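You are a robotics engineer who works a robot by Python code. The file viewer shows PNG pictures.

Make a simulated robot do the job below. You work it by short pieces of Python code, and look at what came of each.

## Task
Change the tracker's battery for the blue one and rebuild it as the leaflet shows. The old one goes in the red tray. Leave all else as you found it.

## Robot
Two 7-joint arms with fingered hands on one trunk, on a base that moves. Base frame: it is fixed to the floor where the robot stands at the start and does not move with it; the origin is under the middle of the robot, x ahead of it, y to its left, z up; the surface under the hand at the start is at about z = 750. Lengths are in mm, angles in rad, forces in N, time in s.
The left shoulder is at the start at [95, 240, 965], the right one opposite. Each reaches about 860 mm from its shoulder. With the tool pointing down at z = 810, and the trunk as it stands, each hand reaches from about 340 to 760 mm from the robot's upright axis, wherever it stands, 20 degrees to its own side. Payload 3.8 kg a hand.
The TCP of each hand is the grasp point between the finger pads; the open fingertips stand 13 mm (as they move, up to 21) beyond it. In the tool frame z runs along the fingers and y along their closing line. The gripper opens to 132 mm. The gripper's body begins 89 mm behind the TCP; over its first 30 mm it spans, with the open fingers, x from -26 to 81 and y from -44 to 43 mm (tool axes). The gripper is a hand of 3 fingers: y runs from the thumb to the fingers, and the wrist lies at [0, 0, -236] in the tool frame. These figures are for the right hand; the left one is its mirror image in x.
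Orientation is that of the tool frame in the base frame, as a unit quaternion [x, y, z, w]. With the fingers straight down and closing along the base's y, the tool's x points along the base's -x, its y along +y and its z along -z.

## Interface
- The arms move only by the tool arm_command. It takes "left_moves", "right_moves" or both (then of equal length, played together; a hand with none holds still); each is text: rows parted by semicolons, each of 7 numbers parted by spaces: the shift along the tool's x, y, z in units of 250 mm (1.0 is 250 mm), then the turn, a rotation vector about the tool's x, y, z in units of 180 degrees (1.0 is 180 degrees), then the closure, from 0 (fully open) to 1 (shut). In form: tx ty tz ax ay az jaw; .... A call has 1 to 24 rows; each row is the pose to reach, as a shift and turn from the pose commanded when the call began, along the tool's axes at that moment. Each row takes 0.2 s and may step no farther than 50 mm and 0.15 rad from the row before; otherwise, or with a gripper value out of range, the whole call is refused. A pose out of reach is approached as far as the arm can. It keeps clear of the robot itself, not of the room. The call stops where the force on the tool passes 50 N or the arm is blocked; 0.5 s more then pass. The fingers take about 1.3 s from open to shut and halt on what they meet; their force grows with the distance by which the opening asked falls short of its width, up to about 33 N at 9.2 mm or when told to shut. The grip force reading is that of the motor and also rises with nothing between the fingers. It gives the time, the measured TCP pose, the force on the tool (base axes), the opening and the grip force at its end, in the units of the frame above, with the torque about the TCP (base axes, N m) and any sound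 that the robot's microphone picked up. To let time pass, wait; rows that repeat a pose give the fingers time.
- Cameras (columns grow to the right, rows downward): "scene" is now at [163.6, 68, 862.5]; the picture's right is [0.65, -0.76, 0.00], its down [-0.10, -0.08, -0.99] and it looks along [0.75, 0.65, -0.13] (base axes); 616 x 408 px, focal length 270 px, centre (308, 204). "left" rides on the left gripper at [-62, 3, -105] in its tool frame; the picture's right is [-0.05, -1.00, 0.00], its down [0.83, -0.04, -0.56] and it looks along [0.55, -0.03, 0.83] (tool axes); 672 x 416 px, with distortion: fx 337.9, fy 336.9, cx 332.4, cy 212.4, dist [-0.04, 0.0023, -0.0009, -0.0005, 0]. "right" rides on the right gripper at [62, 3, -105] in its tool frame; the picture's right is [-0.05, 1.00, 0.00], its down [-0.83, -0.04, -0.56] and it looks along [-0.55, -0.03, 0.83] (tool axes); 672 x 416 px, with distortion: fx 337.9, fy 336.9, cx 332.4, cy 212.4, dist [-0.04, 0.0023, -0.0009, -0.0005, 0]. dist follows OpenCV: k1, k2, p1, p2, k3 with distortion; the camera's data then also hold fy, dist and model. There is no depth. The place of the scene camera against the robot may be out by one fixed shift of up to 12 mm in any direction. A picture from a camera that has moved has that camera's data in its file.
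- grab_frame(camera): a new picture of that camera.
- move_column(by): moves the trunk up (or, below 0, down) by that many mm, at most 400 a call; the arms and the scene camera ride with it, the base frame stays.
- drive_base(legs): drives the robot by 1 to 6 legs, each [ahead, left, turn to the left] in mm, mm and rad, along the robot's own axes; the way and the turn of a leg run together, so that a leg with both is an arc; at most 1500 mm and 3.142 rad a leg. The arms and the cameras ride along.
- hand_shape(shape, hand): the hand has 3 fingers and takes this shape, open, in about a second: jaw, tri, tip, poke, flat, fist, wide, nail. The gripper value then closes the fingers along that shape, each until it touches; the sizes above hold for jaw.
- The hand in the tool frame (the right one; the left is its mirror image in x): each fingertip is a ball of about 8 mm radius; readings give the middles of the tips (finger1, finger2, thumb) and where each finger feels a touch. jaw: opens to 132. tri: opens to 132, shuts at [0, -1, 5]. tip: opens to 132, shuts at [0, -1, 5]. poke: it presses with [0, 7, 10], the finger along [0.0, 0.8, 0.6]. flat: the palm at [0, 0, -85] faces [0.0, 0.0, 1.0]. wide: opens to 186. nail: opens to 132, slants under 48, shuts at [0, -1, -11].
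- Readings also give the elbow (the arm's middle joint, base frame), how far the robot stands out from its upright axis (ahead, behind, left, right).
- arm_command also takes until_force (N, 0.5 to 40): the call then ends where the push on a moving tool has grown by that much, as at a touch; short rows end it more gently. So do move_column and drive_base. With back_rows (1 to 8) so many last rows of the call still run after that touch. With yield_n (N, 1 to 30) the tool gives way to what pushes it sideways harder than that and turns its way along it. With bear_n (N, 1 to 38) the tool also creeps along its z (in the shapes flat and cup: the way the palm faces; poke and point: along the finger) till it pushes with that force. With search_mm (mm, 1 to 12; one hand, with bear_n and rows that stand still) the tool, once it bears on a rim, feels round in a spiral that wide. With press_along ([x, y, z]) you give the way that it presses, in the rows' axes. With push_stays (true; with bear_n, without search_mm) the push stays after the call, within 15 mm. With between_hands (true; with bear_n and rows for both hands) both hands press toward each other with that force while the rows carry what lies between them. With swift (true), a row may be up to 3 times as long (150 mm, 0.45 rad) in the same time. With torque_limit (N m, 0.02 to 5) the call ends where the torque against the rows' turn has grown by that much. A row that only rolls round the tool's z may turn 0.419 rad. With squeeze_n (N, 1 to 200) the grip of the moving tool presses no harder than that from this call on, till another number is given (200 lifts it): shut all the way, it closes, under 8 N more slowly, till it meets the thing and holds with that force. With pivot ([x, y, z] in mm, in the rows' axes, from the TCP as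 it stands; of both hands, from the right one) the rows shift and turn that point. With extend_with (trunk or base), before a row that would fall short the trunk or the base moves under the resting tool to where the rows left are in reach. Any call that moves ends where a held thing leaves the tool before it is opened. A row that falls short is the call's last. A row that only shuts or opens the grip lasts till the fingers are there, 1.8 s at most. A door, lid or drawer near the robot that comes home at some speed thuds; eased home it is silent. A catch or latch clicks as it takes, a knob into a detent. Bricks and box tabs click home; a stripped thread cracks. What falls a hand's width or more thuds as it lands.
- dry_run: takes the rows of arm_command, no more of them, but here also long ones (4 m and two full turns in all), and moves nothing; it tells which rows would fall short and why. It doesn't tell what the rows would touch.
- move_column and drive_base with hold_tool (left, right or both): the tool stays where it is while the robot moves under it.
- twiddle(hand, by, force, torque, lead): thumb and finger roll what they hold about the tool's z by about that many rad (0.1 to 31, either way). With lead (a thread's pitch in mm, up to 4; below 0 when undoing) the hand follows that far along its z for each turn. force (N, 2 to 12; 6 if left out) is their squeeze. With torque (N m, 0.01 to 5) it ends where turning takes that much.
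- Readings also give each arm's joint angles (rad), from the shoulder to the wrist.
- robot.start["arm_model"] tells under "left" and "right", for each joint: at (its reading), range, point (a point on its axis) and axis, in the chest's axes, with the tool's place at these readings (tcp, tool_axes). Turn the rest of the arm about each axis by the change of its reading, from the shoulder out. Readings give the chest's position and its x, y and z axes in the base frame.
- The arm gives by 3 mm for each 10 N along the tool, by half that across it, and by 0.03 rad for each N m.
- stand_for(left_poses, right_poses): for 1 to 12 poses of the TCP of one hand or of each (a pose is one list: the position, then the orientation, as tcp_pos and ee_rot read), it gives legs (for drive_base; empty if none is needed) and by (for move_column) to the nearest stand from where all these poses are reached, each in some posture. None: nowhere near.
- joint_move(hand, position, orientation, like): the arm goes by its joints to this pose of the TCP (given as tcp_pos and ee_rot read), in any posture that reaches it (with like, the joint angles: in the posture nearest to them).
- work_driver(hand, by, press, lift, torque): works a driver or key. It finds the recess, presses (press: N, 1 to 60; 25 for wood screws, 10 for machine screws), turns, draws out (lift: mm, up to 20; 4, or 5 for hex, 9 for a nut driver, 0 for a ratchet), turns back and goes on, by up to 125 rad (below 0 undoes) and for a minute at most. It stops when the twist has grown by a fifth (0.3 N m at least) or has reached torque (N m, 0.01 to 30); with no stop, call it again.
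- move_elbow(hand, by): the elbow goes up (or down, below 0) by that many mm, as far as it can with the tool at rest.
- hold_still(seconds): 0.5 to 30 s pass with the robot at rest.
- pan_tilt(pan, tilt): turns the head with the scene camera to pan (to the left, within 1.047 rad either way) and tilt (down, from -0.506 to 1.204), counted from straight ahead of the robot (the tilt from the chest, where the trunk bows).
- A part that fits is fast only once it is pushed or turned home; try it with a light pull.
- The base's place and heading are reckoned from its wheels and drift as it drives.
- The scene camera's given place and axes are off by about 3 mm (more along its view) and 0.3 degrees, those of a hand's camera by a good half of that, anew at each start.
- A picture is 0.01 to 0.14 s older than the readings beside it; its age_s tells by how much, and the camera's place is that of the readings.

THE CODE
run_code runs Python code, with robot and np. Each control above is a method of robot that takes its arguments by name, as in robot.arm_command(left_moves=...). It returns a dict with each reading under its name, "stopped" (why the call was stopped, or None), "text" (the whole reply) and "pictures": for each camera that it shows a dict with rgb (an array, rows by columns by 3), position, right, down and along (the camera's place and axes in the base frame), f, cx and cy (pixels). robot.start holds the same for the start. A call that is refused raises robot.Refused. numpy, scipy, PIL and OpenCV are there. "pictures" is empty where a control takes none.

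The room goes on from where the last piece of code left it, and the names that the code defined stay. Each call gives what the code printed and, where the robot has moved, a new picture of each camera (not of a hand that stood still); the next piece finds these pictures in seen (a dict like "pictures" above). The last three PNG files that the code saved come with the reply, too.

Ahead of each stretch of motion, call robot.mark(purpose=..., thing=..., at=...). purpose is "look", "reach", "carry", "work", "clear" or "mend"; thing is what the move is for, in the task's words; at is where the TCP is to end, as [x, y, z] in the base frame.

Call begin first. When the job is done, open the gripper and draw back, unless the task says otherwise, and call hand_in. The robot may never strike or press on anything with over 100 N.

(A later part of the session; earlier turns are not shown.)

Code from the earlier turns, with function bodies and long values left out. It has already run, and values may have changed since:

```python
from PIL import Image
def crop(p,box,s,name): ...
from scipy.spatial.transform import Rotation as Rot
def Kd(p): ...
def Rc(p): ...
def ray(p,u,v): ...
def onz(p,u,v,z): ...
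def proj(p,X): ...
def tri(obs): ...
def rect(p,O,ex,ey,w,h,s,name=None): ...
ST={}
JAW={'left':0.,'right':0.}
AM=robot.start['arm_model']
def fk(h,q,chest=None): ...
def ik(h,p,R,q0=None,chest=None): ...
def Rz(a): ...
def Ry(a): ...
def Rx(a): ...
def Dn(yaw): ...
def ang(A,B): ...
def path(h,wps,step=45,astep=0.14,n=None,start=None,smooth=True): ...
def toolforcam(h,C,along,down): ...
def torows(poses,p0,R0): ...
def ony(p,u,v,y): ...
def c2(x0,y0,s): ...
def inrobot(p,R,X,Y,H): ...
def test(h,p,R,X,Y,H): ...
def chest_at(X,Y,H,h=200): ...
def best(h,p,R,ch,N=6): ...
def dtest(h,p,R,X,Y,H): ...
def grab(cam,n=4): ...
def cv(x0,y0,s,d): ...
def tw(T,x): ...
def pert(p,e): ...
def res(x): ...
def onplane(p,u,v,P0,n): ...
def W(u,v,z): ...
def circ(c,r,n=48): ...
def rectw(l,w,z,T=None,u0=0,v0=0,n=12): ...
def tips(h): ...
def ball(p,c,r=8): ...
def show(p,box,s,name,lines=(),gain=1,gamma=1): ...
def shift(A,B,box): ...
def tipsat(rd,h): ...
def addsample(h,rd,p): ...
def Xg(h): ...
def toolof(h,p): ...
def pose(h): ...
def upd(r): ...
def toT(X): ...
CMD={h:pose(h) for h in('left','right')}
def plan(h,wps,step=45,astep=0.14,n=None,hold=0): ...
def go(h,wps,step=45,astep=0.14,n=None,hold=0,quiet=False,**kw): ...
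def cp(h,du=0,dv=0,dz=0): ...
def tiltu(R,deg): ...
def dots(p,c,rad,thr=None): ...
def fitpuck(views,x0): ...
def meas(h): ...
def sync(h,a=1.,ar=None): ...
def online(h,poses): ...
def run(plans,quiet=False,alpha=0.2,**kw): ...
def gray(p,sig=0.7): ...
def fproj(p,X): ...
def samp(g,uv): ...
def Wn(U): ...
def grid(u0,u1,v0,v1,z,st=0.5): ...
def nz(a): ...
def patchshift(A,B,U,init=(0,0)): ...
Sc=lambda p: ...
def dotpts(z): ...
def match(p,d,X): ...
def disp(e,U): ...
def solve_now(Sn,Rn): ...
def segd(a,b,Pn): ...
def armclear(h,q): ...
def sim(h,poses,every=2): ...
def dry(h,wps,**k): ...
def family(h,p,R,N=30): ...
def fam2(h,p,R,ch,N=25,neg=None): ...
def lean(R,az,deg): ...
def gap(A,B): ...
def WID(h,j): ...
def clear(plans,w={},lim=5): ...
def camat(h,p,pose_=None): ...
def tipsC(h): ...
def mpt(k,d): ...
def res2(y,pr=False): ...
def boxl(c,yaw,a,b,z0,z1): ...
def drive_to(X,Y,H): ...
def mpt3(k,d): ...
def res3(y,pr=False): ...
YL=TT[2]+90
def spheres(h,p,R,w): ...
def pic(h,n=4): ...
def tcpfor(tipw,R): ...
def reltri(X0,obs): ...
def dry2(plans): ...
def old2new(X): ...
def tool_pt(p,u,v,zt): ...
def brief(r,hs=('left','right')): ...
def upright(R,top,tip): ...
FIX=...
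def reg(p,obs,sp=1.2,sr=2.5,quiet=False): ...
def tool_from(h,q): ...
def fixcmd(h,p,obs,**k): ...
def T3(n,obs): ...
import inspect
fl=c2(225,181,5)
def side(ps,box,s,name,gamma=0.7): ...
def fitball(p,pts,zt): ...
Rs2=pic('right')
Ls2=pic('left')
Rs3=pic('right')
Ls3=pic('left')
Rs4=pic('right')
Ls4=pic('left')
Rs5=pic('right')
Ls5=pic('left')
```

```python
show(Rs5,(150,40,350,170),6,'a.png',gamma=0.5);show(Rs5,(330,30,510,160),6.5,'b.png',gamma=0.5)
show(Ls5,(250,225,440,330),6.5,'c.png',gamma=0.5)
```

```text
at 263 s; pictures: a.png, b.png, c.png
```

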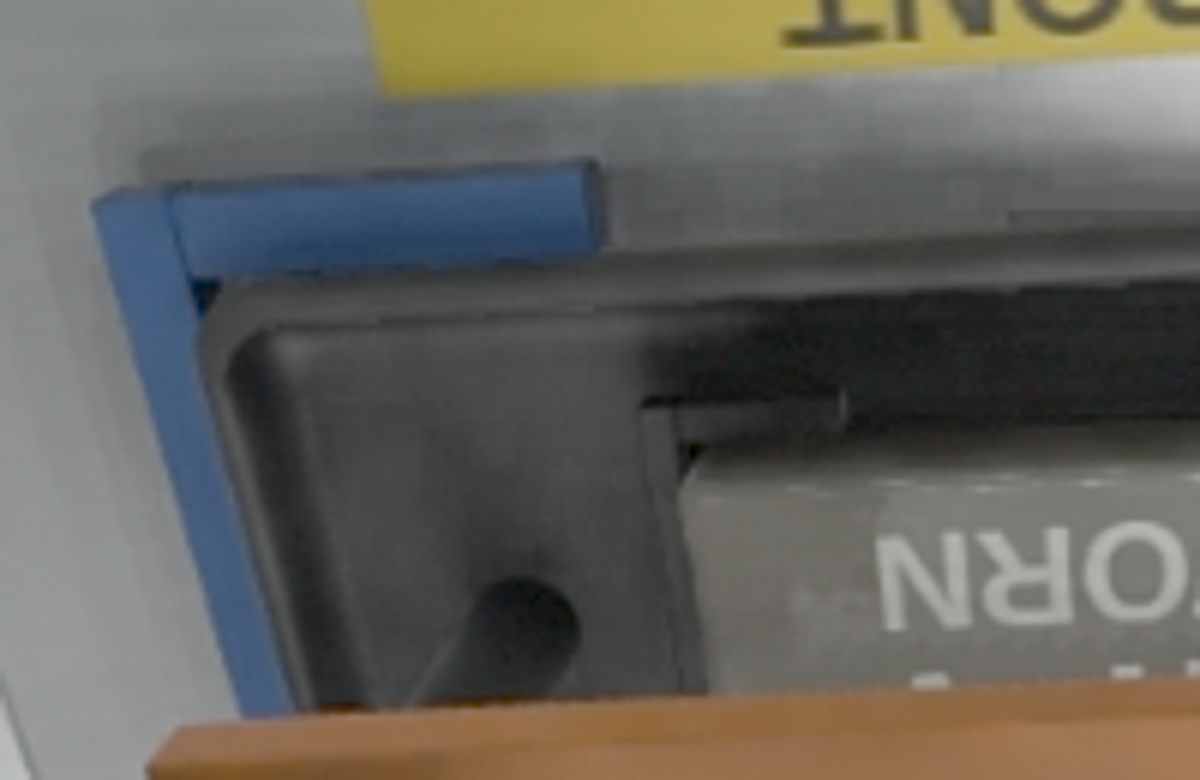

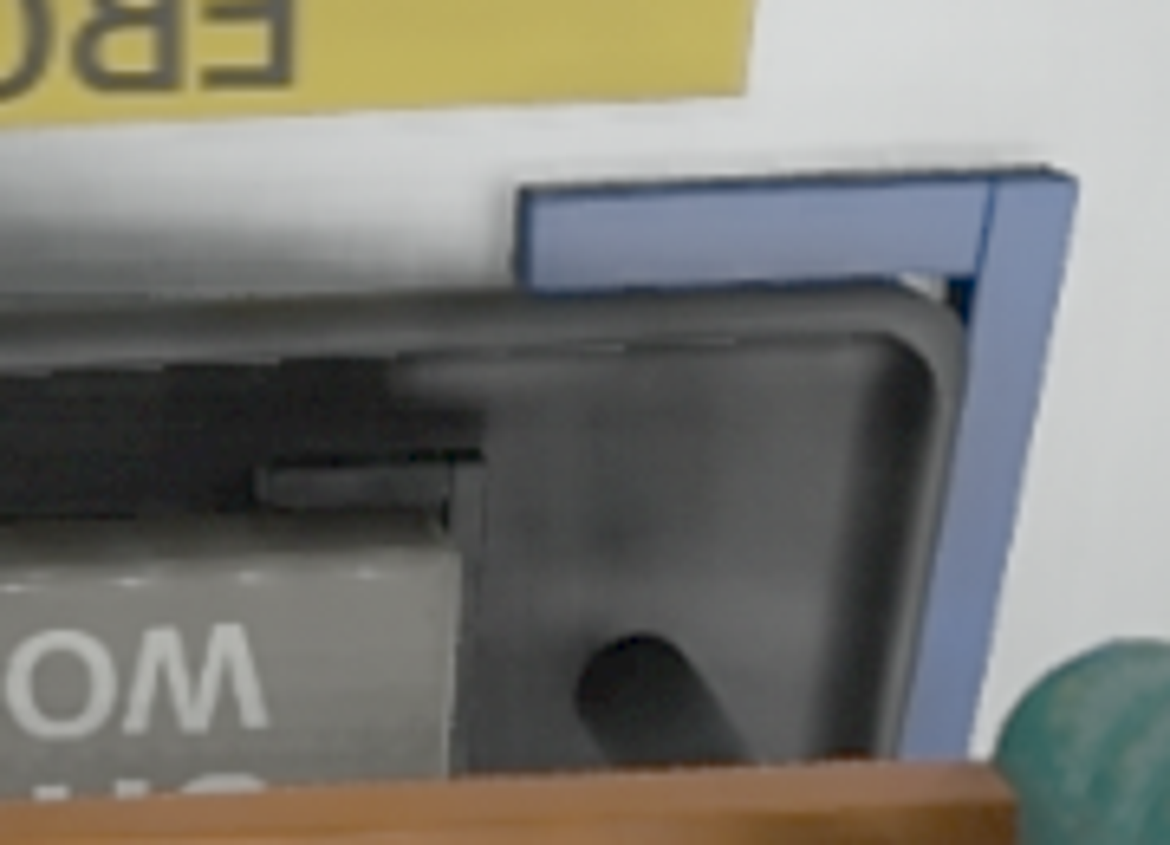

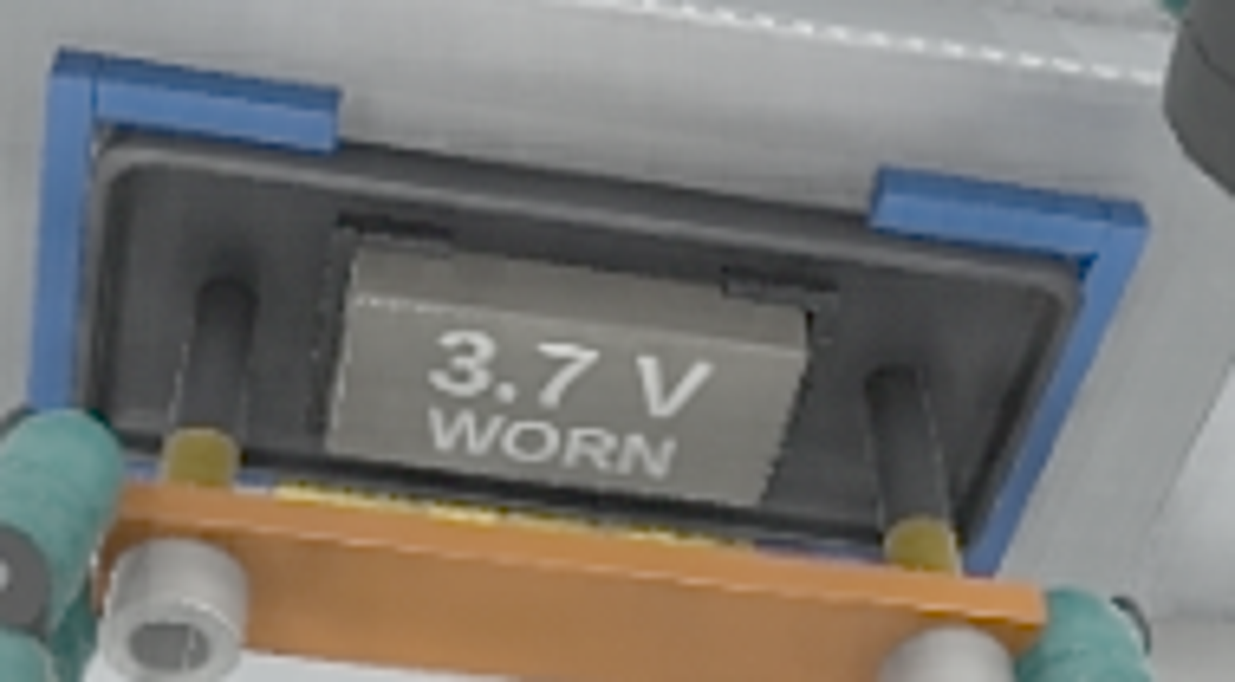

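```python
fa=c2(150,40,6);fb=c2(330,30,6.5);fc=c2(250,225,6.5)
Rq=reg(Rs5,{'blFR':fa(93,205),'lbBR':fa(386,99),'blFL':fb(1078,180),'lbBL':fb(746,94),'lbFL':(447.3,13.5),'lbFR':(208.3,26)})
Lq=reg(Ls5,{'blBL':fc(52,72),'blBR':fc(1148,226),'poR':c2(350,262,14)(610,795),'poL':c2(255,250,14)(340,768),'blFL':fl(145,575)})
for z in (770,772,773,774,775,776):
    print(z,toT(onz(Rq,*fa(1000,290),z)),toT(onz(Lq,*fc(600,222),z)))
for z in (766,767,768,769):
    print('post foot',z,toT(onz(Rq,*fa(528,577),z)),toT(onz(Lq,*fc(228,277),z)),'bat foot',toT(onz(Rq,*fa(1000,422),z)),toT(onz(Lq,*fc(600,268),z)))
for z in (778,779,780,781):
    print('bat top',z,toT(onz(Rq,*fa(1000,478),z)),toT(onz(Lq,*fc(600,325),z)),toT(onz(Lq,*fc(550,480),z)))
for z in (769,770,771,772):
    print('pocket',z,toT(onz(Rq,*fa(640,410),z)),toT(onz(Rq,*fb(484,463),z)),toT(onz(Lq,*fc(838,295),z)),toT(onz(Lq,*fc(337,228),z)))
```

```text
reg [ 0.57 -0.28  0.    1.38  0.39  1.91] cam shift uvz [-0.58 -0.2  -0.16] max px 1.00
reg [-1.15 -0.09  0.36  1.83 -1.12  0.57] cam shift uvz [-1.11 -0.33 -0.35] max px 0.54
770 [  5.96 -26.1  770.  ] [  0.14  24.01 770.  ]
772 [  5.85 -26.57 772.  ] [ -0.25  25.74 772.  ]
773 [  5.79 -26.8  773.  ] [ -0.44  26.61 773.  ]
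774 [  5.73 -27.03 774.  ] [ -0.64  27.48 774.  ]
775 [  5.68 -27.27 775.  ] [ -0.83  28.34 775.  ]
776 [  5.62 -27.5  776.  ] [ -1.03  29.21 776.  ]
post foot 766 [ 46.11  -4.49 766.  ] [-46.49   2.   766.  ] bat foot [  6.9  -15.19 766.  ] [  2.5   12.49 766.  ]
post foot 767 [ 45.8   -4.85 767.  ] [-46.46   2.95 767.  ] bat foot [  6.84 -15.49 767.  ] [  2.3  13.4 767. ]
post foot 768 [ 45.49  -5.22 768.  ] [-46.44   3.9  768.  ] bat foot [  6.78 -15.78 768.  ] [  2.09  14.3  768.  ]
post foot 769 [ 45.18  -5.58 769.  ] [-46.42   4.85 769.  ] bat foot [  6.72 -16.08 769.  ] [  1.89  15.2  769.  ]
bat top 778 [  6.48 -14.66 778.  ] [  2.01  13.53 778.  ] [  0.92 -16.44 778.  ]
bat top 779 [  6.42 -14.99 779.  ] [  1.79  14.48 779.  ] [  0.71 -15.35 779.  ]
bat top 780 [  6.35 -15.31 780.  ] [  1.58  15.43 780.  ] [  0.51 -14.26 780.  ]
bat top 781 [  6.29 -15.64 781.  ] [  1.37  16.38 781.  ] [  0.3  -13.16 781.  ]
pocket 769 [ 34.   -18.37 769.  ] [-33.17 -18.43 769.  ] [ 34.19  15.97 769.  ] [-33.26  16.05 769.  ]
pocket 770 [ 33.77 -18.65 770.  ] [-32.98 -18.72 770.  ] [ 33.83  16.87 770.  ] [-33.29  16.95 770.  ]
pocket 771 [ 33.53 -18.93 771.  ] [-32.78 -19.   771.  ] [ 33.48  17.77 771.  ] [-33.33  17.85 771.  ]
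pocket 772 [ 33.29 -19.22 772.  ] [-32.58 -19.28 772.  ] [ 33.13  18.67 772.  ] [-33.37  18.75 772.  ]
at 263 s; pictures: none, as the robot has not moved
```

```python
def smooth(P0,pts,N):
    "pts: list of (pos,R,jaw); eased path through them with rounded corners, N rows"
    P=[P0]+list(pts)
    L=[max(np.linalg.norm(b[0]-a[0]),np.degrees(ang(a[1],b[1]))*2.5,1e-3) for a,b in zip(P,P[1:])];c=np.r_[0,np.cumsum(L)]
    x=np.arange(1,N+1)/N;k=0.25
    s=np.where(x<k,x*x/(2*k),np.where(x>1-k,1-k-(1-x)**2/(2*k),x-k/2))/(1-k)*c[-1]
    out=[]
    for si in s:
        i=min(np.searchsorted(c,si,side='left')-1,len(L)-1);i=max(i,0);f=min((si-c[i])/L[i],1);a,b=P[i],P[i+1]
        out.append((a[0]+f*(b[0]-a[0]),a[1]@Rot.from_rotvec(f*Rot.from_matrix(a[1].T@b[1]).as_rotvec()).as_matrix(),a[2]+f*(b[2]-a[2])))
    return out
cur=lambda h:(*CMD[h],JAW[h])
def steps(pl):
    for h,v in pl.items():
        P=[cur(h)]+list(v);print(h,len(v),'max step %.0f mm %.3f rad'%(max(np.linalg.norm(b[0]-a[0]) for a,b in zip(P,P[1:])),max(ang(a[1],b[1]) for a,b in zip(P,P[1:]))))
Rr=CMD['right'][1]
STR_AS=W(180,-5,838)
pr=smooth(cur('right'),[(W(0,0,830),Rr,1.),(W(15,0,837),Rr,1.),(STR_AS,Rr,1.)],12)
plf=smooth(cur('left'),[(W(-25,130,880),Dn(62),0.6),(W(-8,40,868),Dn(95),0.66),(W(-1,-0.3,835),Dn(YL),0.68)],17)
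pl={'right':pr,'left':plf};steps(pl)
ok,g=clear(pl,{'right':110});print(dry2(pl))
```

```text
right 12 max step 22 mm 0.000 rad
left 17 max step 19 mm 0.130 rad
gaps [54, 53, 56, 61, 68, 77, 88, 91, 94, 97, 96, 91, 85, 81, 78, 75, 74]
['every row is in reach']
True
at 263 s; pictures: scene
```

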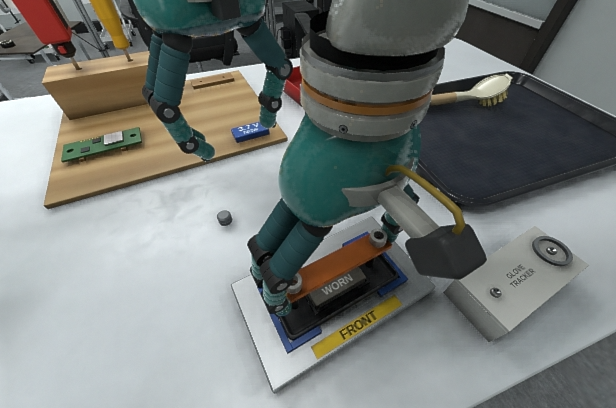

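```python
if ok:
    robot.mark(purpose='reach',thing='old battery (strap held aside)',at=W(-1,-0.3,835).tolist())
    r=run(pl)
    R6=pic('right');L6=pic('left');S6=pic('scene')
    side([Rs5,R6],(130,110,580,250),2.6,'a.png')
    Image.fromarray(S6['rgb']).resize((1232,816),Image.BICUBIC).save('b.png')
    Image.fromarray(np.clip(255*(L6['rgb']/255.)**0.7,0,255).astype(np.uint8)).resize((1344,832),Image.BICUBIC).save('c.png')
```

```text
right cmd [180.  -5. 838.] meas-cmd [-0.32  0.55 -0.86] deg 0.51
left cmd [ -1.   -0.3 835. ] meas-cmd [-0.52 -2.13  0.63] deg 0.16
t=267.1
 right p=[354.5  84.8 837.1] uvz=[179.68  -4.45 837.14] z=[-0.009, -0.003, -1.0] yaw=18.08 Fuvz=[ 0.19 -0.06  0.3 ] Tuvz=[-0.02  0.02 -0.01] w=105.6 ff=10.2 q=[ 1.54  0.73 -1.57  1.69  1.5  -1.23 -1.11] tips=[[12.3, 60.8, 5.0], [-11.8, 60.2, 4.9], [-0.2, -62.9, 3.9]]
 left p=[301.1 258.  835.6] uvz=[ -1.52  -2.43 835.63] z=[-0.0, -0.002, -1.0] yaw=107.69 Fuvz=[ 1.04 -0.02 -0.2 ] Tuvz=[-0.02 -0.02  0.  ] w=43.7 ff=0.0 q=[ 1.16  0.61 -1.22  2.09 -1.98  1.65  2.46] tips=[[-12.5, 29.7, 4.6], [11.9, 28.6, 5.1], [-0.1, -31.2, 3.8]]
  | right_touch: [[12.5, 55.5, 5.2], [-10.8, 54.3, 4.6], [-0.4, -57.0, 2.8]]
at 267 s; pictures: scene, right, left, a.png, b.png, c.png
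```

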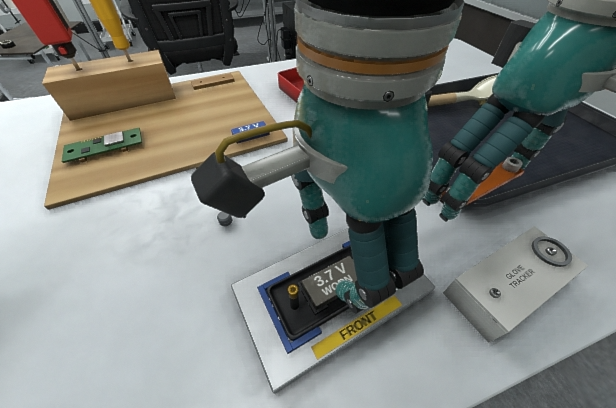

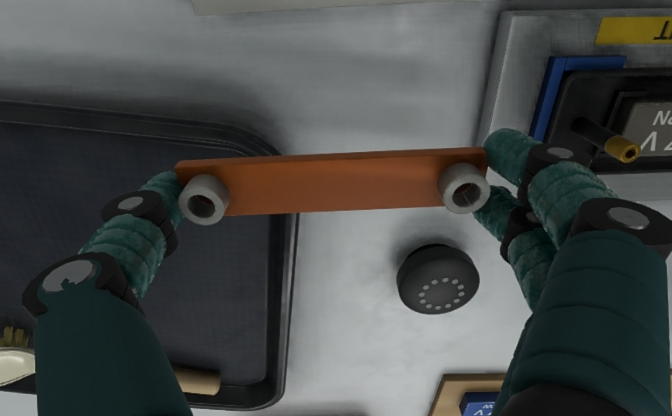

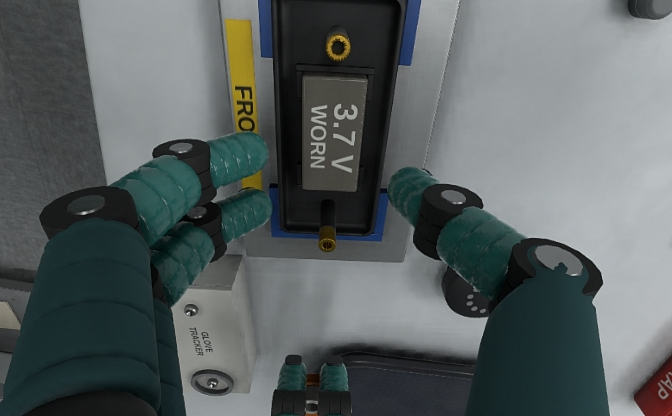

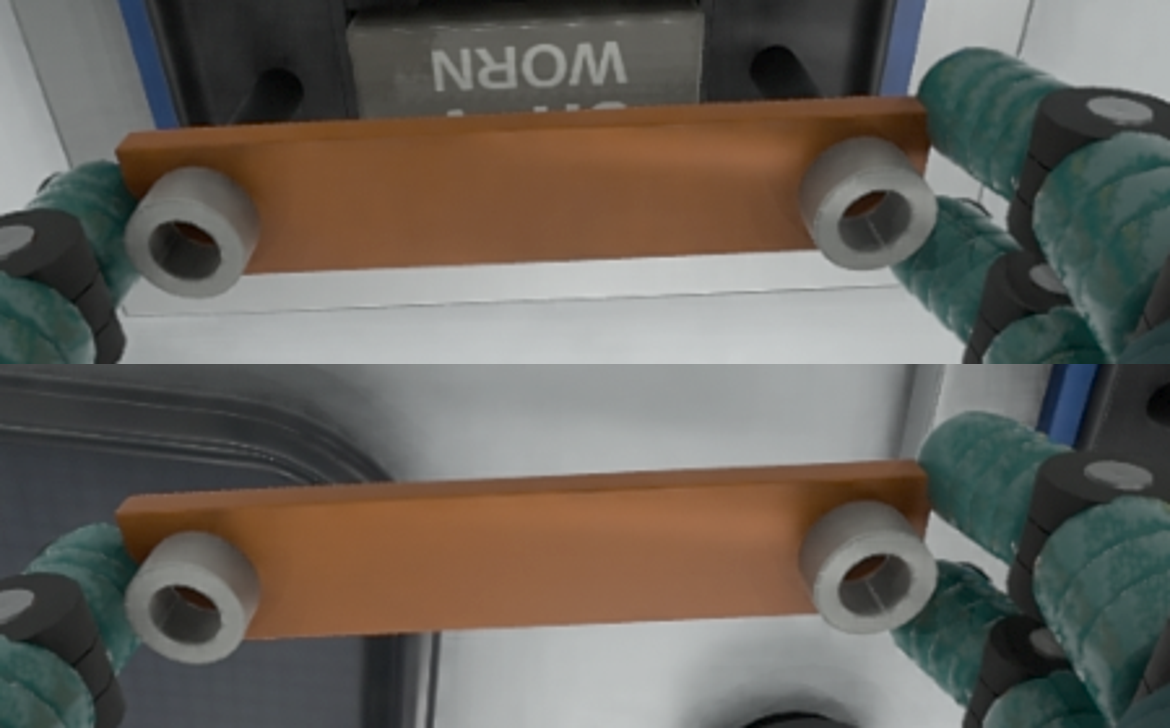

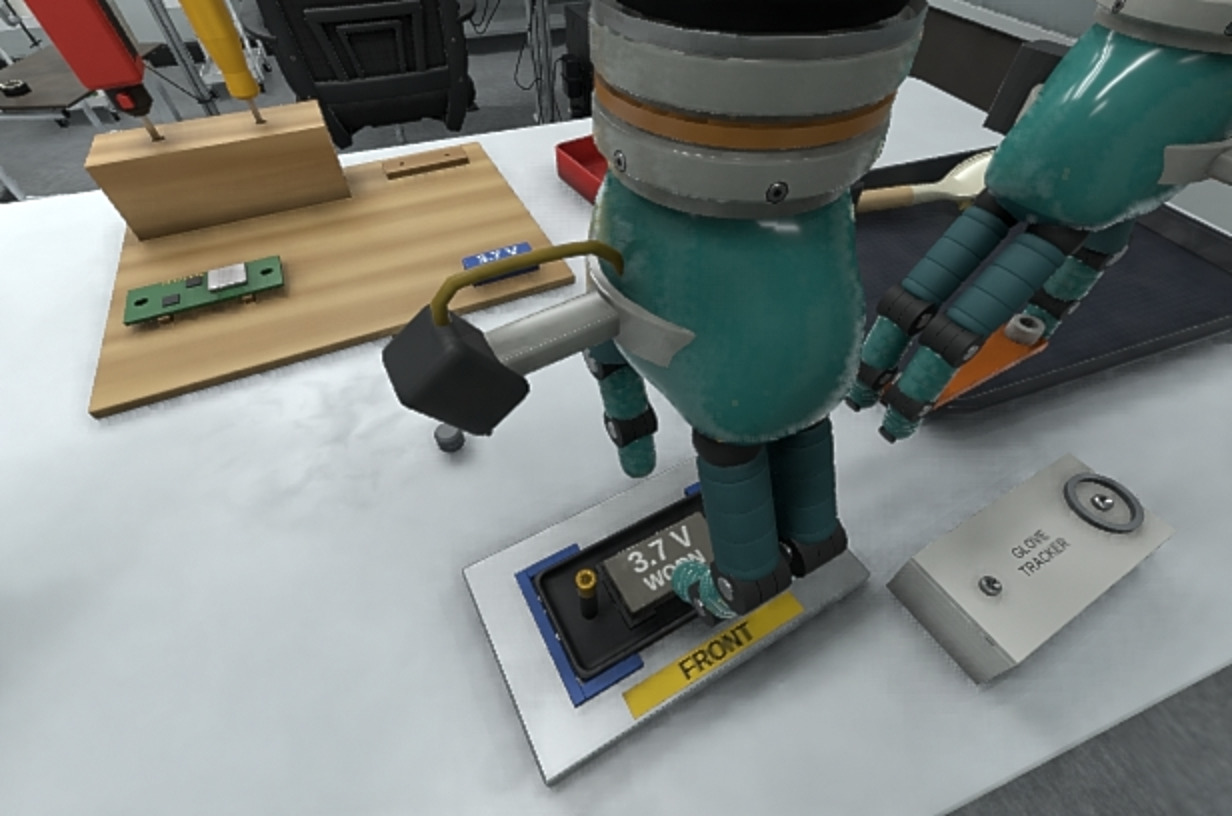

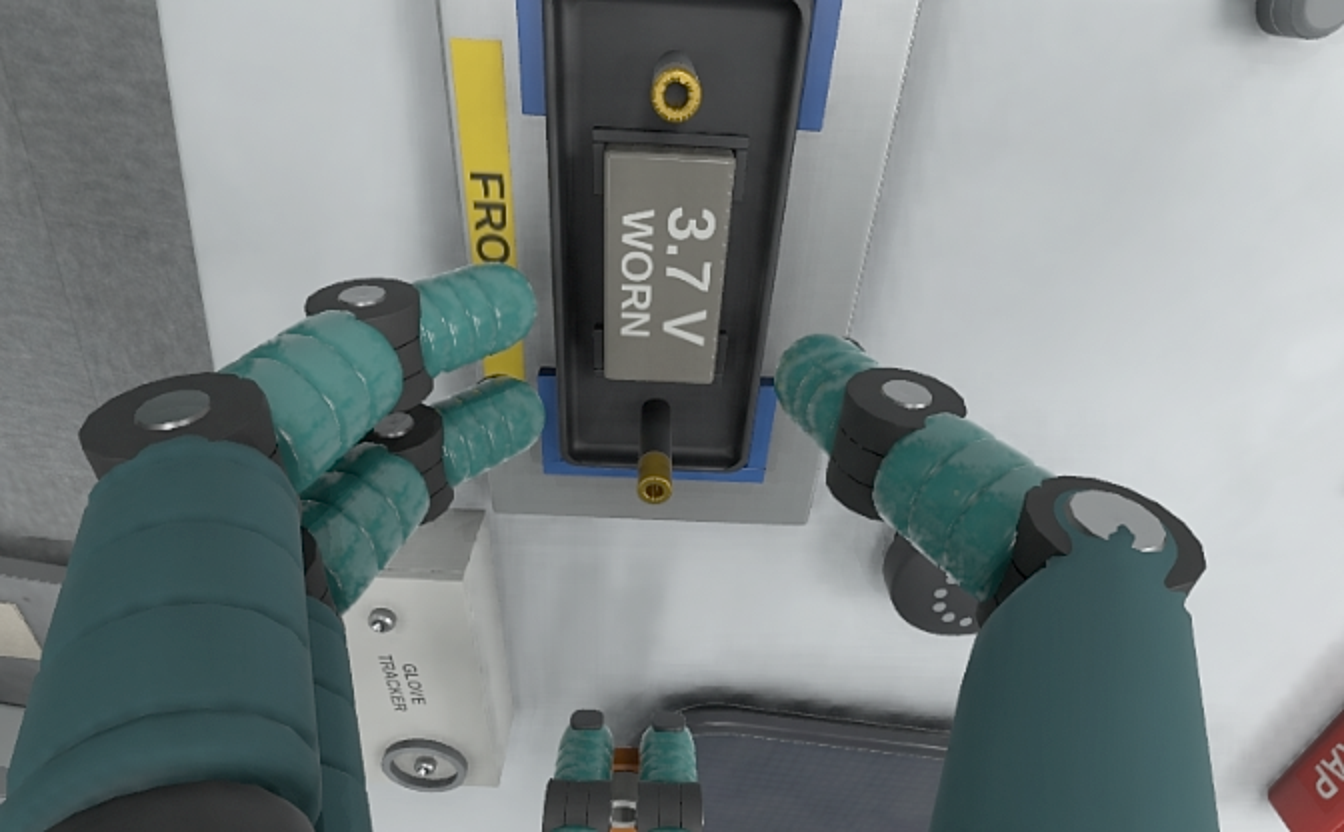

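```python
sc=[(k,v) for k,v in list(globals().items()) if isinstance(v,dict) and 'rgb' in v and getattr(v['rgb'],'shape',(0,))[0]==408 and np.linalg.norm(np.array(v['position'])-S6['position'])<25 and np.array(v['along'])@S6['along']>0.9995]
def redness(p): a=p['rgb'][40:120,260:400].astype(int);return int(((a[...,0]>a[...,1]+50)&(a[...,0]>a[...,2]+50)&(a[...,1]<70)).sum())
sc.sort(key=lambda kv:-redness(kv[1]));print([(k,redness(v)) for k,v in sc][:10])
St=sc[0][1];show(St,(210,35,410,160),6,'a.png',gamma=0.8)
show(L6,(200,0,440,280),4,'b.png',[[W(*FIX[k])] for k in FIX],gamma=0.7)
```

```text
[('Spost', 2262), ('SREF', 2262), ('Sr', 2154), ('Sst', 2154), ('Sm1', 2151), ('Sm', 2150), ('Sin', 2135), ('Ss', 2049), ('Ss2', 1052), ('Ss3', 725)]
at 267 s; pictures: a.png, b.png
```

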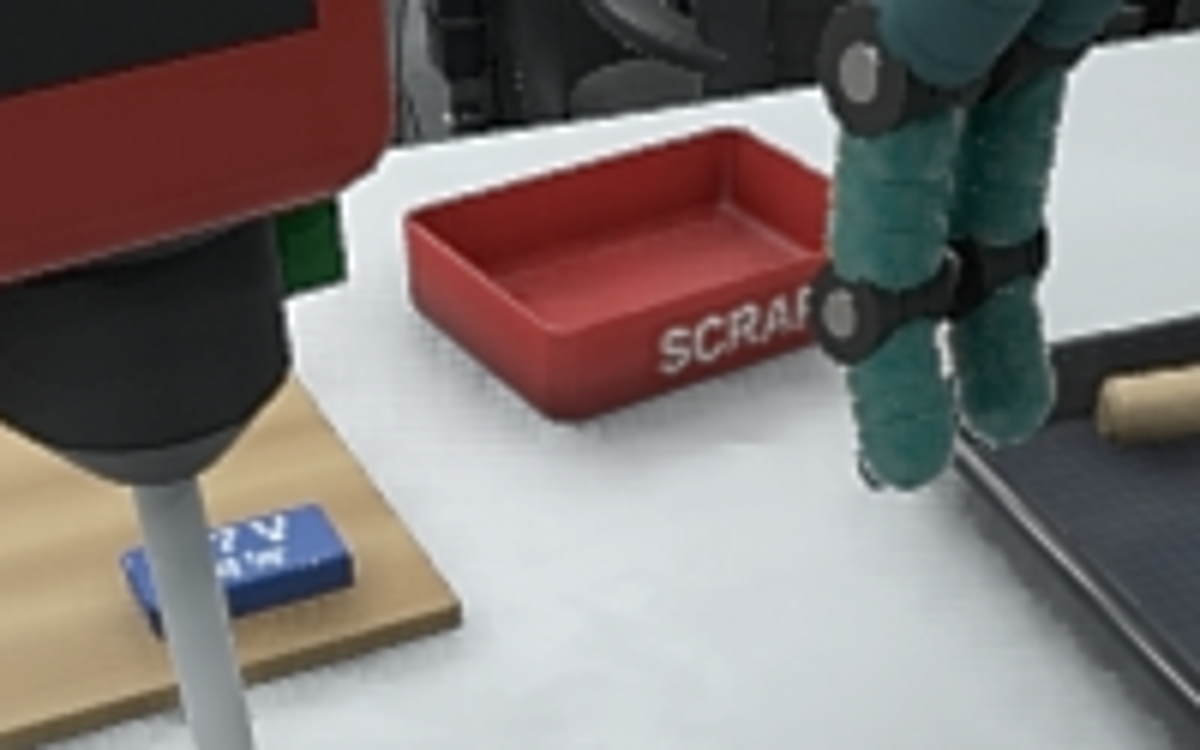

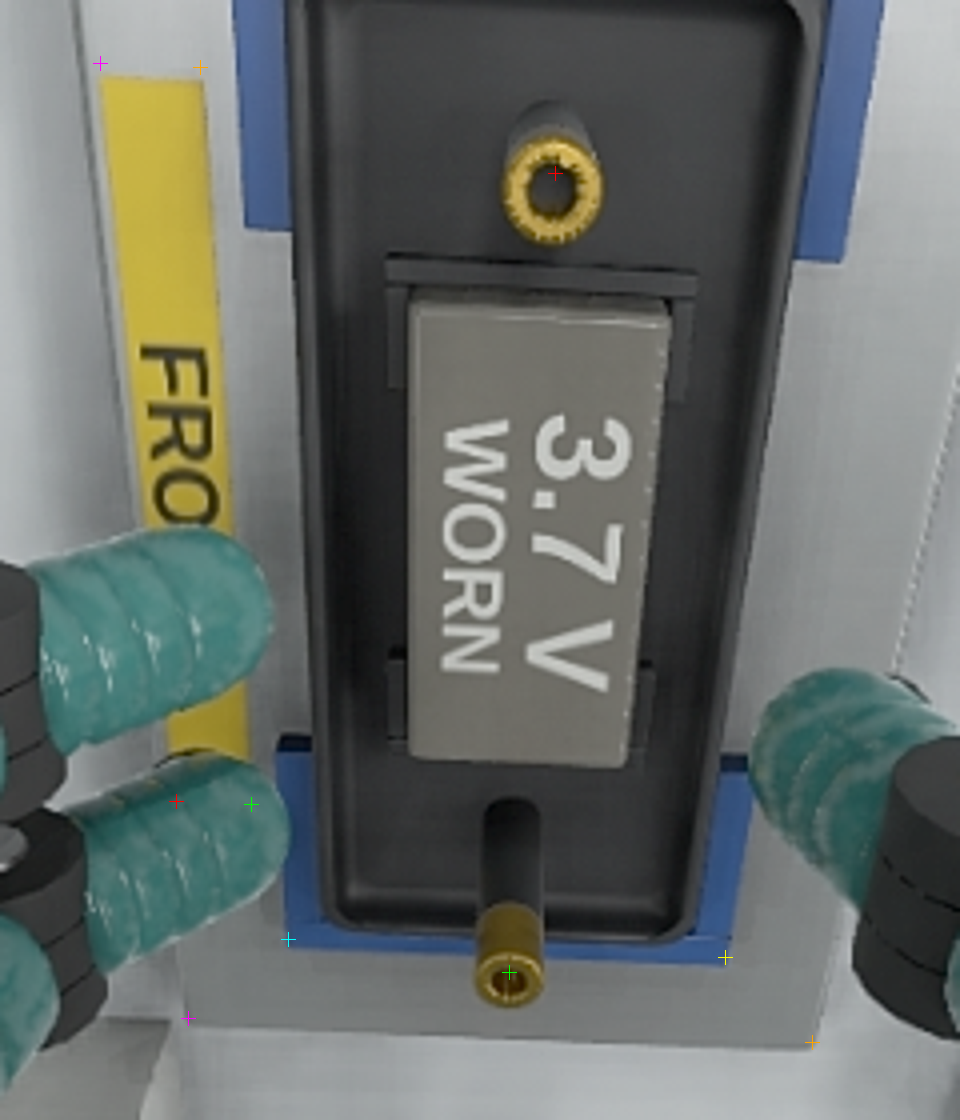

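```python
fa=c2(210,35,6);fb=c2(200,0,4)
L6q=fixcmd('left',L6,{'poL':fb(553,190),'poR':fb(509,980),'lbFL':fb(101,76),'lbBL':fb(204,80),'blFR':fb(286,947),'blBR':fb(725,966),'plFR':fb(186,1026),'plBR':fb(815,1050)})
for uv in ((412,310),(671,318),(410,759),(626,768)): print('bat',toT(onz(L6q,*fb(*uv),779.6)))
b0=onz(St,*fa(560,428),750);b1=onz(St,*fa(410,298),750);print('bottom',b0,b1)
for z in (775,780,785): print(z,[onz(St,*fa(*uv),z).round(0) for uv in ((555,338),(398,214),(730,123),(820,255))])
print('floor far',onz(St,*fa(727,203),752))
print('L cam corner',onz(L6q,1268/2,797/2,750),onz(L6q,1343/2,716/2,750))
for uv in ((122,552),(318,503),(353,556)): print('new bat',onz(St,*fa(*uv),771))
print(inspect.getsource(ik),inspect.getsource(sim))
```

```text
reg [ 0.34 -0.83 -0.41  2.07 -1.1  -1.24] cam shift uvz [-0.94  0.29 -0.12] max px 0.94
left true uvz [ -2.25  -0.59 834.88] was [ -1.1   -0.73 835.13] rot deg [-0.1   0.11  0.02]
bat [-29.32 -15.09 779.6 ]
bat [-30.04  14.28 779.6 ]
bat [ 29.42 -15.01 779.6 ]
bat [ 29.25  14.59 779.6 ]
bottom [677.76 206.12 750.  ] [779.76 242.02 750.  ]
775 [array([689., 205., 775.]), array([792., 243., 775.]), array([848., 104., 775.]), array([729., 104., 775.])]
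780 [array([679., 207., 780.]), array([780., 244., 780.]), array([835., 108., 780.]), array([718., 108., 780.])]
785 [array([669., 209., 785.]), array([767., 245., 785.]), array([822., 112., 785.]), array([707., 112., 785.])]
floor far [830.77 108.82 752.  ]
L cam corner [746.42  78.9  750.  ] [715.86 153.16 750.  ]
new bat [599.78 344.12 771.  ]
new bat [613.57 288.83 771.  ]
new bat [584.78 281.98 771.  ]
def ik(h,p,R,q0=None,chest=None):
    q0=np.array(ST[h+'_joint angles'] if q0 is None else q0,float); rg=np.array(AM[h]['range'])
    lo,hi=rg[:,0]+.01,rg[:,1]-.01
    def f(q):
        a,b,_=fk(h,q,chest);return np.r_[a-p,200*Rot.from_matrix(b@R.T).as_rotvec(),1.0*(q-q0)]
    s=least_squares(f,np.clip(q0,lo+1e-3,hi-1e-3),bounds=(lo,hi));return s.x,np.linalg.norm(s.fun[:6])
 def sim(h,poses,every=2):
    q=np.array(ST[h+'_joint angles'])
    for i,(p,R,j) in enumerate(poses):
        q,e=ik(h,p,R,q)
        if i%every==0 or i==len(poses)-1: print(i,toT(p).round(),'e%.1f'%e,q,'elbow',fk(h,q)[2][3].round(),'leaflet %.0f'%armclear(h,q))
at 267 s; pictures: none, as the robot has not moved
```

```python
for P in ([738,180,782],[750,170,782]):
  for ln in (25,30,35,40,45):
    Rt=lean(Dn(146),146,ln)
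    q=np.array(ST['left_joint angles'])
    for p,R,j in smooth(cur('left'),[(W(20,150,860),lean(Dn(120),146,15),1),(np.array(P,float)+[0,0,50],Rt,1),(np.array(P,float),Rt,1)],10): q,e=ik('left',p,R,q)
    print(P,ln,'e %.1f'%e,q.round(2),fk('left',q)[2][3].round())
print(np.round(AM['left']['range'],2))
```

```text
[738, 180, 782] 25 e 8.2 [ 1.38  0.27 -1.23  0.19 -1.72  0.8   1.69] [ 407.  397. 1090.]
[738, 180, 782] 30 e 0.0 [ 1.29  0.34 -0.99  0.4  -2.07  0.79  1.83] [ 419.  427. 1075.]
[738, 180, 782] 35 e 0.0 [ 1.22  0.44 -1.03  0.64 -2.2   0.75  2.03] [ 428.  464. 1060.]
[738, 180, 782] 40 e 0.0 [ 1.17  0.49 -1.05  0.77 -2.34  0.69  2.18] [ 431.  486. 1050.]
[738, 180, 782] 45 e 0.0 [ 1.12  0.52 -1.05  0.86 -2.5   0.63  2.33] [ 429.  502. 1039.]
[750, 170, 782] 25 e 19.5 [ 1.4   0.27 -1.43  0.19 -1.53  0.74  1.7 ] [ 407.  396. 1089.]
[750, 170, 782] 30 e 8.8 [ 1.37  0.26 -1.25  0.19 -1.73  0.69  1.7 ] [ 405.  397. 1084.]
[750, 170, 782] 35 e 0.0 [ 1.29  0.3  -0.98  0.33 -2.1   0.68  1.81] [ 412.  417. 1072.]
[750, 170, 782] 40 e 0.0 [ 1.21  0.41 -1.03  0.59 -2.26  0.64  2.05] [ 423.  456. 1056.]
[750, 170, 782] 45 e 0.0 [ 1.16  0.45 -1.05  0.71 -2.42  0.58  2.23] [ 425.  477. 1045.]
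[[-1.15  2.97]
 [-0.4   2.57]
 [-2.57  2.57]
 [ 0.03  2.51]
 [-2.86  2.86]
 [-2.01  2.01]
 [-3.    3.  ]]
at 267 s; pictures: none, as the robot has not moved
```

```python
robot.mark(purpose='reach',thing='old battery',at=W(-0.3,0.1,785).tolist())
r=go('left',[(W(-0.3,0.1,800),Dn(YL),0.72),(W(-0.3,0.1,791),Dn(YL),0.745)],step=12,alpha=0)
L7=pic('left');show(L7,(230,0,450,330),3.2,'a.png',[[W(*FIX[k])] for k in FIX],gamma=0.7)
```

```text
left cmd [ -0.3   0.1 791. ] meas-cmd [-0.02 -0.23  0.98] deg 0.23
t=268.3
 left p=[303.6 257.5 792. ] uvz=[ -0.32  -0.13 791.98] z=[-0.0, -0.001, -1.0] yaw=107.56 Fuvz=[0.57 0.13 0.1 ] Tuvz=[-0.02  0.02  0.01] w=31.9 ff=0.1 q=[ 1.1   0.59 -1.28  2.02 -2.08  1.58  2.41] tips=[[-12.4, 23.9, 5.4], [11.5, 23.6, 5.4], [0.2, -23.4, 3.6]]
  | right_touch: [[12.3, 55.9, 4.8], [-9.6, 55.7, 5.1], [0.2, -57.2, 3.5]]
at 268 s; pictures: scene, left, a.png
```

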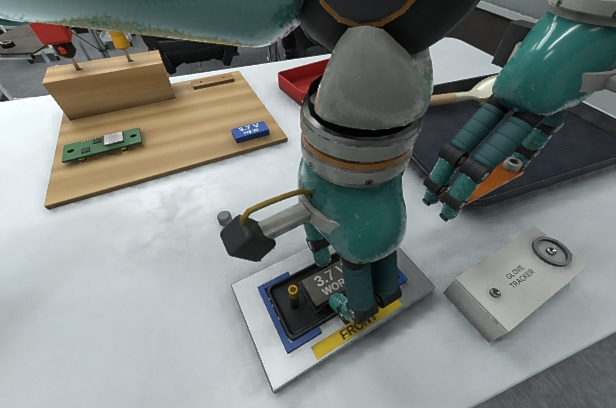

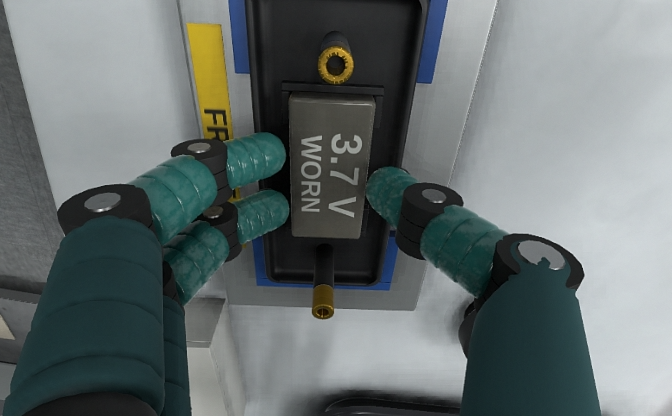

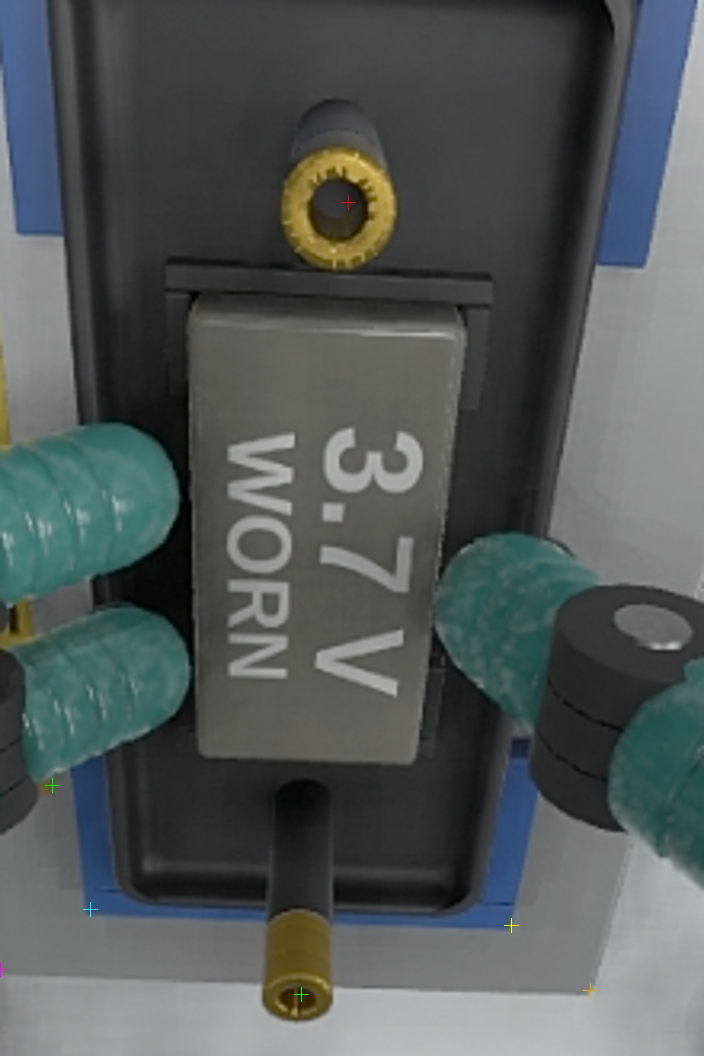

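```python
r=go('left',[(cp('left',0,0.1,-8.5),CMD['left'][1],0.755)],step=1.5,until_force=5,alpha=0)
print(r['stopped'],ST.get('left_touch'))
L8=pic('left');fb=c2(230,0,3.2);show(L8,(230,0,450,330),3.2,'a.png',[[W(*FIX[k])] for k in FIX],gamma=0.7)
```

```text
left cmd [ -0.3    0.15 786.57] meas-cmd [ 1.4  -0.19 -0.  ] deg 0.19
t=270.1
 left p=[304.1 256.2 786.6] uvz=[  1.1   -0.04 786.57] z=[-0.001, -0.0, -1.0] yaw=107.59 Fuvz=[-0.22  2.27  0.5 ] Tuvz=[0.04 0.01 0.03] w=33.4 ff=9.1 q=[ 1.09  0.59 -1.29  2.01 -2.09  1.58  2.41] tips=[[-11.9, 21.5, 4.7], [11.8, 21.2, 4.0], [0.0, -24.6, 3.8]]
  | left_touch: [[-12.0, 15.1, 4.0], [12.2, 15.0, 3.7], [1.0, -28.7, 13.7]]
  | right_touch: [[11.6, 55.3, 5.3], [-9.7, 55.0, 5.5], [-0.4, -57.4, 3.1]]
  STOPPED: stopped in row 6 (left hand): the force on the tool changed by as much as was asked; the commanded pose now li
stopped in row 6 (left hand): the force on the tool changed by as much as was asked; the commanded pose now lies on the row's line, as far along as the tool got [[-12.0, 15.1, 4.0], [12.2, 15.0, 3.7], [1.0, -28.7, 13.7]]
at 270 s; pictures: scene, left, a.png
```

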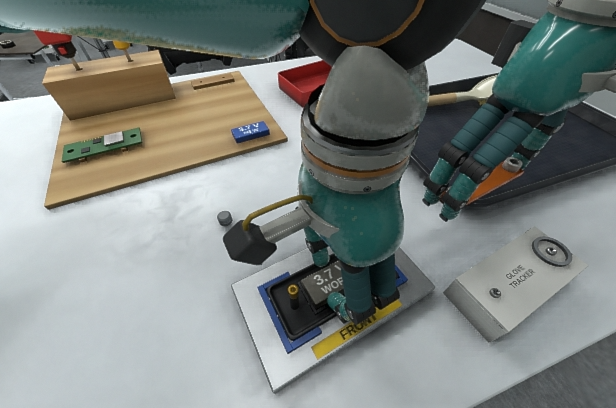

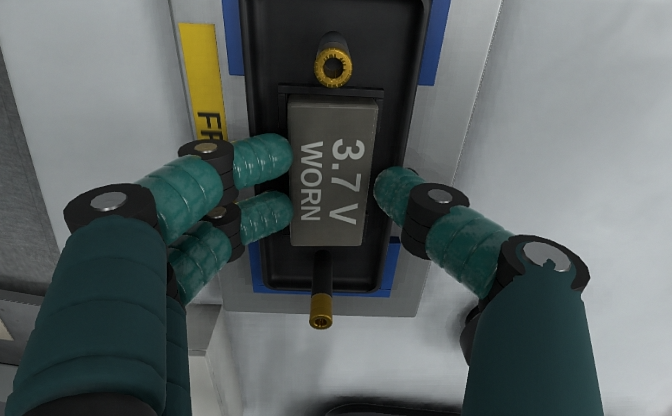

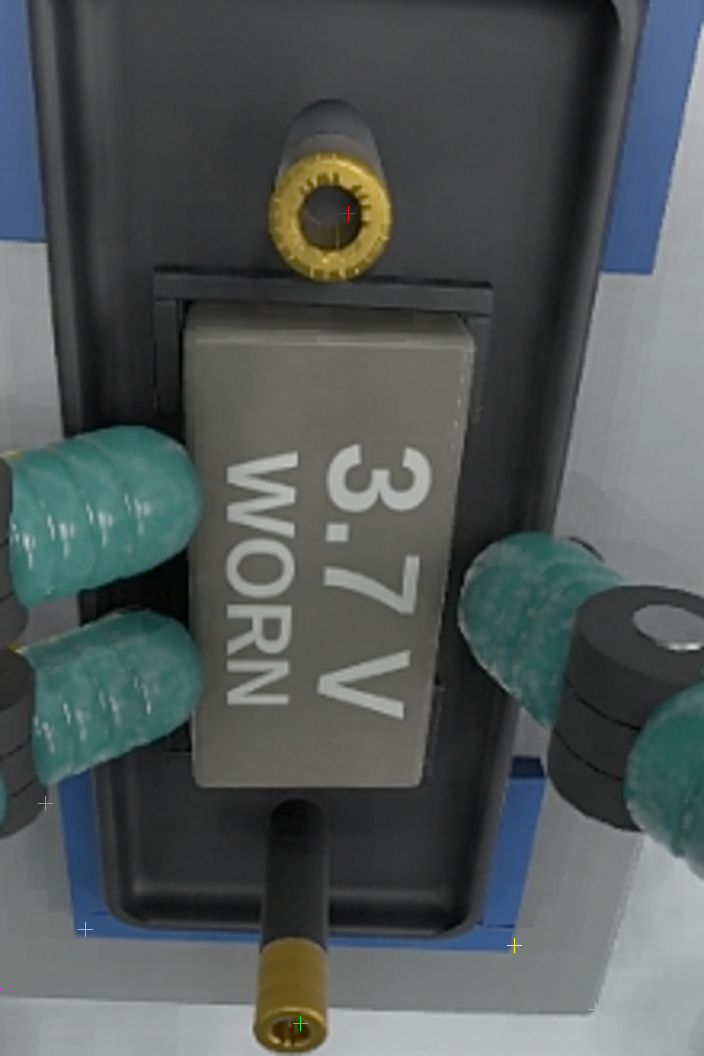

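```python
print(r['text'][:900])
c0=CMD['left']
L8q=fixcmd('left',L8,{'poL':fb(330,215),'poR':fb(290,1029),'blFR':fb(75,936),'blBR':fb(514,951),'plBR':fb(596,1015),'lbFL':(178.6,22.5),'lbBL':(214.3,23.5)})
for uv in ((186,340),(474,344),(194,785),(420,787)): print('bat',toT(onz(L8q,*fb(*uv),779.6)))
R8=pic('right');S8=pic('scene')
side([R6,R8],(560,40,672,190),5.5,'a.png',0.5);side([S6,S8],(280,230,400,330),6,'b.png',0.6)
```

```text
t: 270.1
left_tcp_pos: [304.6, 256.3, 786.1]
left_ee_rot: [0.807, -0.591, 0.0, 0.0]
left_wrist_force: [2.1, 0.9, 0.5]
left_ft_torque: [0.02, -0.04, 0.03]
left_grip_width: 33.4
left_finger_force: 9.1
left_shape: jaw
left_fingertips: [[-11.9, 21.5, 4.7], [11.8, 21.2, 4.0], [0.0, -24.6, 3.8]]
left_touch: [[-12.0, 15.1, 4.0], [12.2, 15.0, 3.7], [1.0, -28.7, 13.7]]
left_joint angles: [1.093, 0.59, -1.286, 2.011, -2.087, 1.578, 2.409]
left_elbow: [429.5, 526.5, 1033.6]
right_tcp_pos: [353.5, 84.9, 836.7]
right_ee_rot: [-0.157, 0.988, 0.005, -0.002]
right_wrist_force: [-0.2, -0.5, 0.2]
right_ft_torque: [-0.03, 0.02, 0.0]
right_grip_width: 105.6
right_finger_force: 10.3
right_shape: jaw
right_fingertips: [[12.3, 60.8, 5.0], [-11.8, 60.2, 4.9], [-0.2, -62.9, 3.9]]
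right_touch: [[11.6, 55.3, 5.3], [-9.7, 55.0, 5.5], [-0.4, -57.4, 3.1]]
right_joint angles: [1.536, 0.731, -1.571, 1.689, 1.504, -1.23
reg [ 1.8  -0.42  1.19  1.01 -5.68  0.01] cam shift uvz [ 0.21  1.82 -1.22] max px 1.22
left true uvz [ -0.16   1.27 785.3 ] was [ -0.3    0.15 786.57] rot deg [-0.27  0.04 -0.18]
bat [-28.49 -14.34 779.6 ]
bat [-29.6   15.12 779.6 ]
bat [ 30.28 -14.59 779.6 ]
bat [ 29.04  15.26 779.6 ]
at 270 s; pictures: a.png, b.png
```

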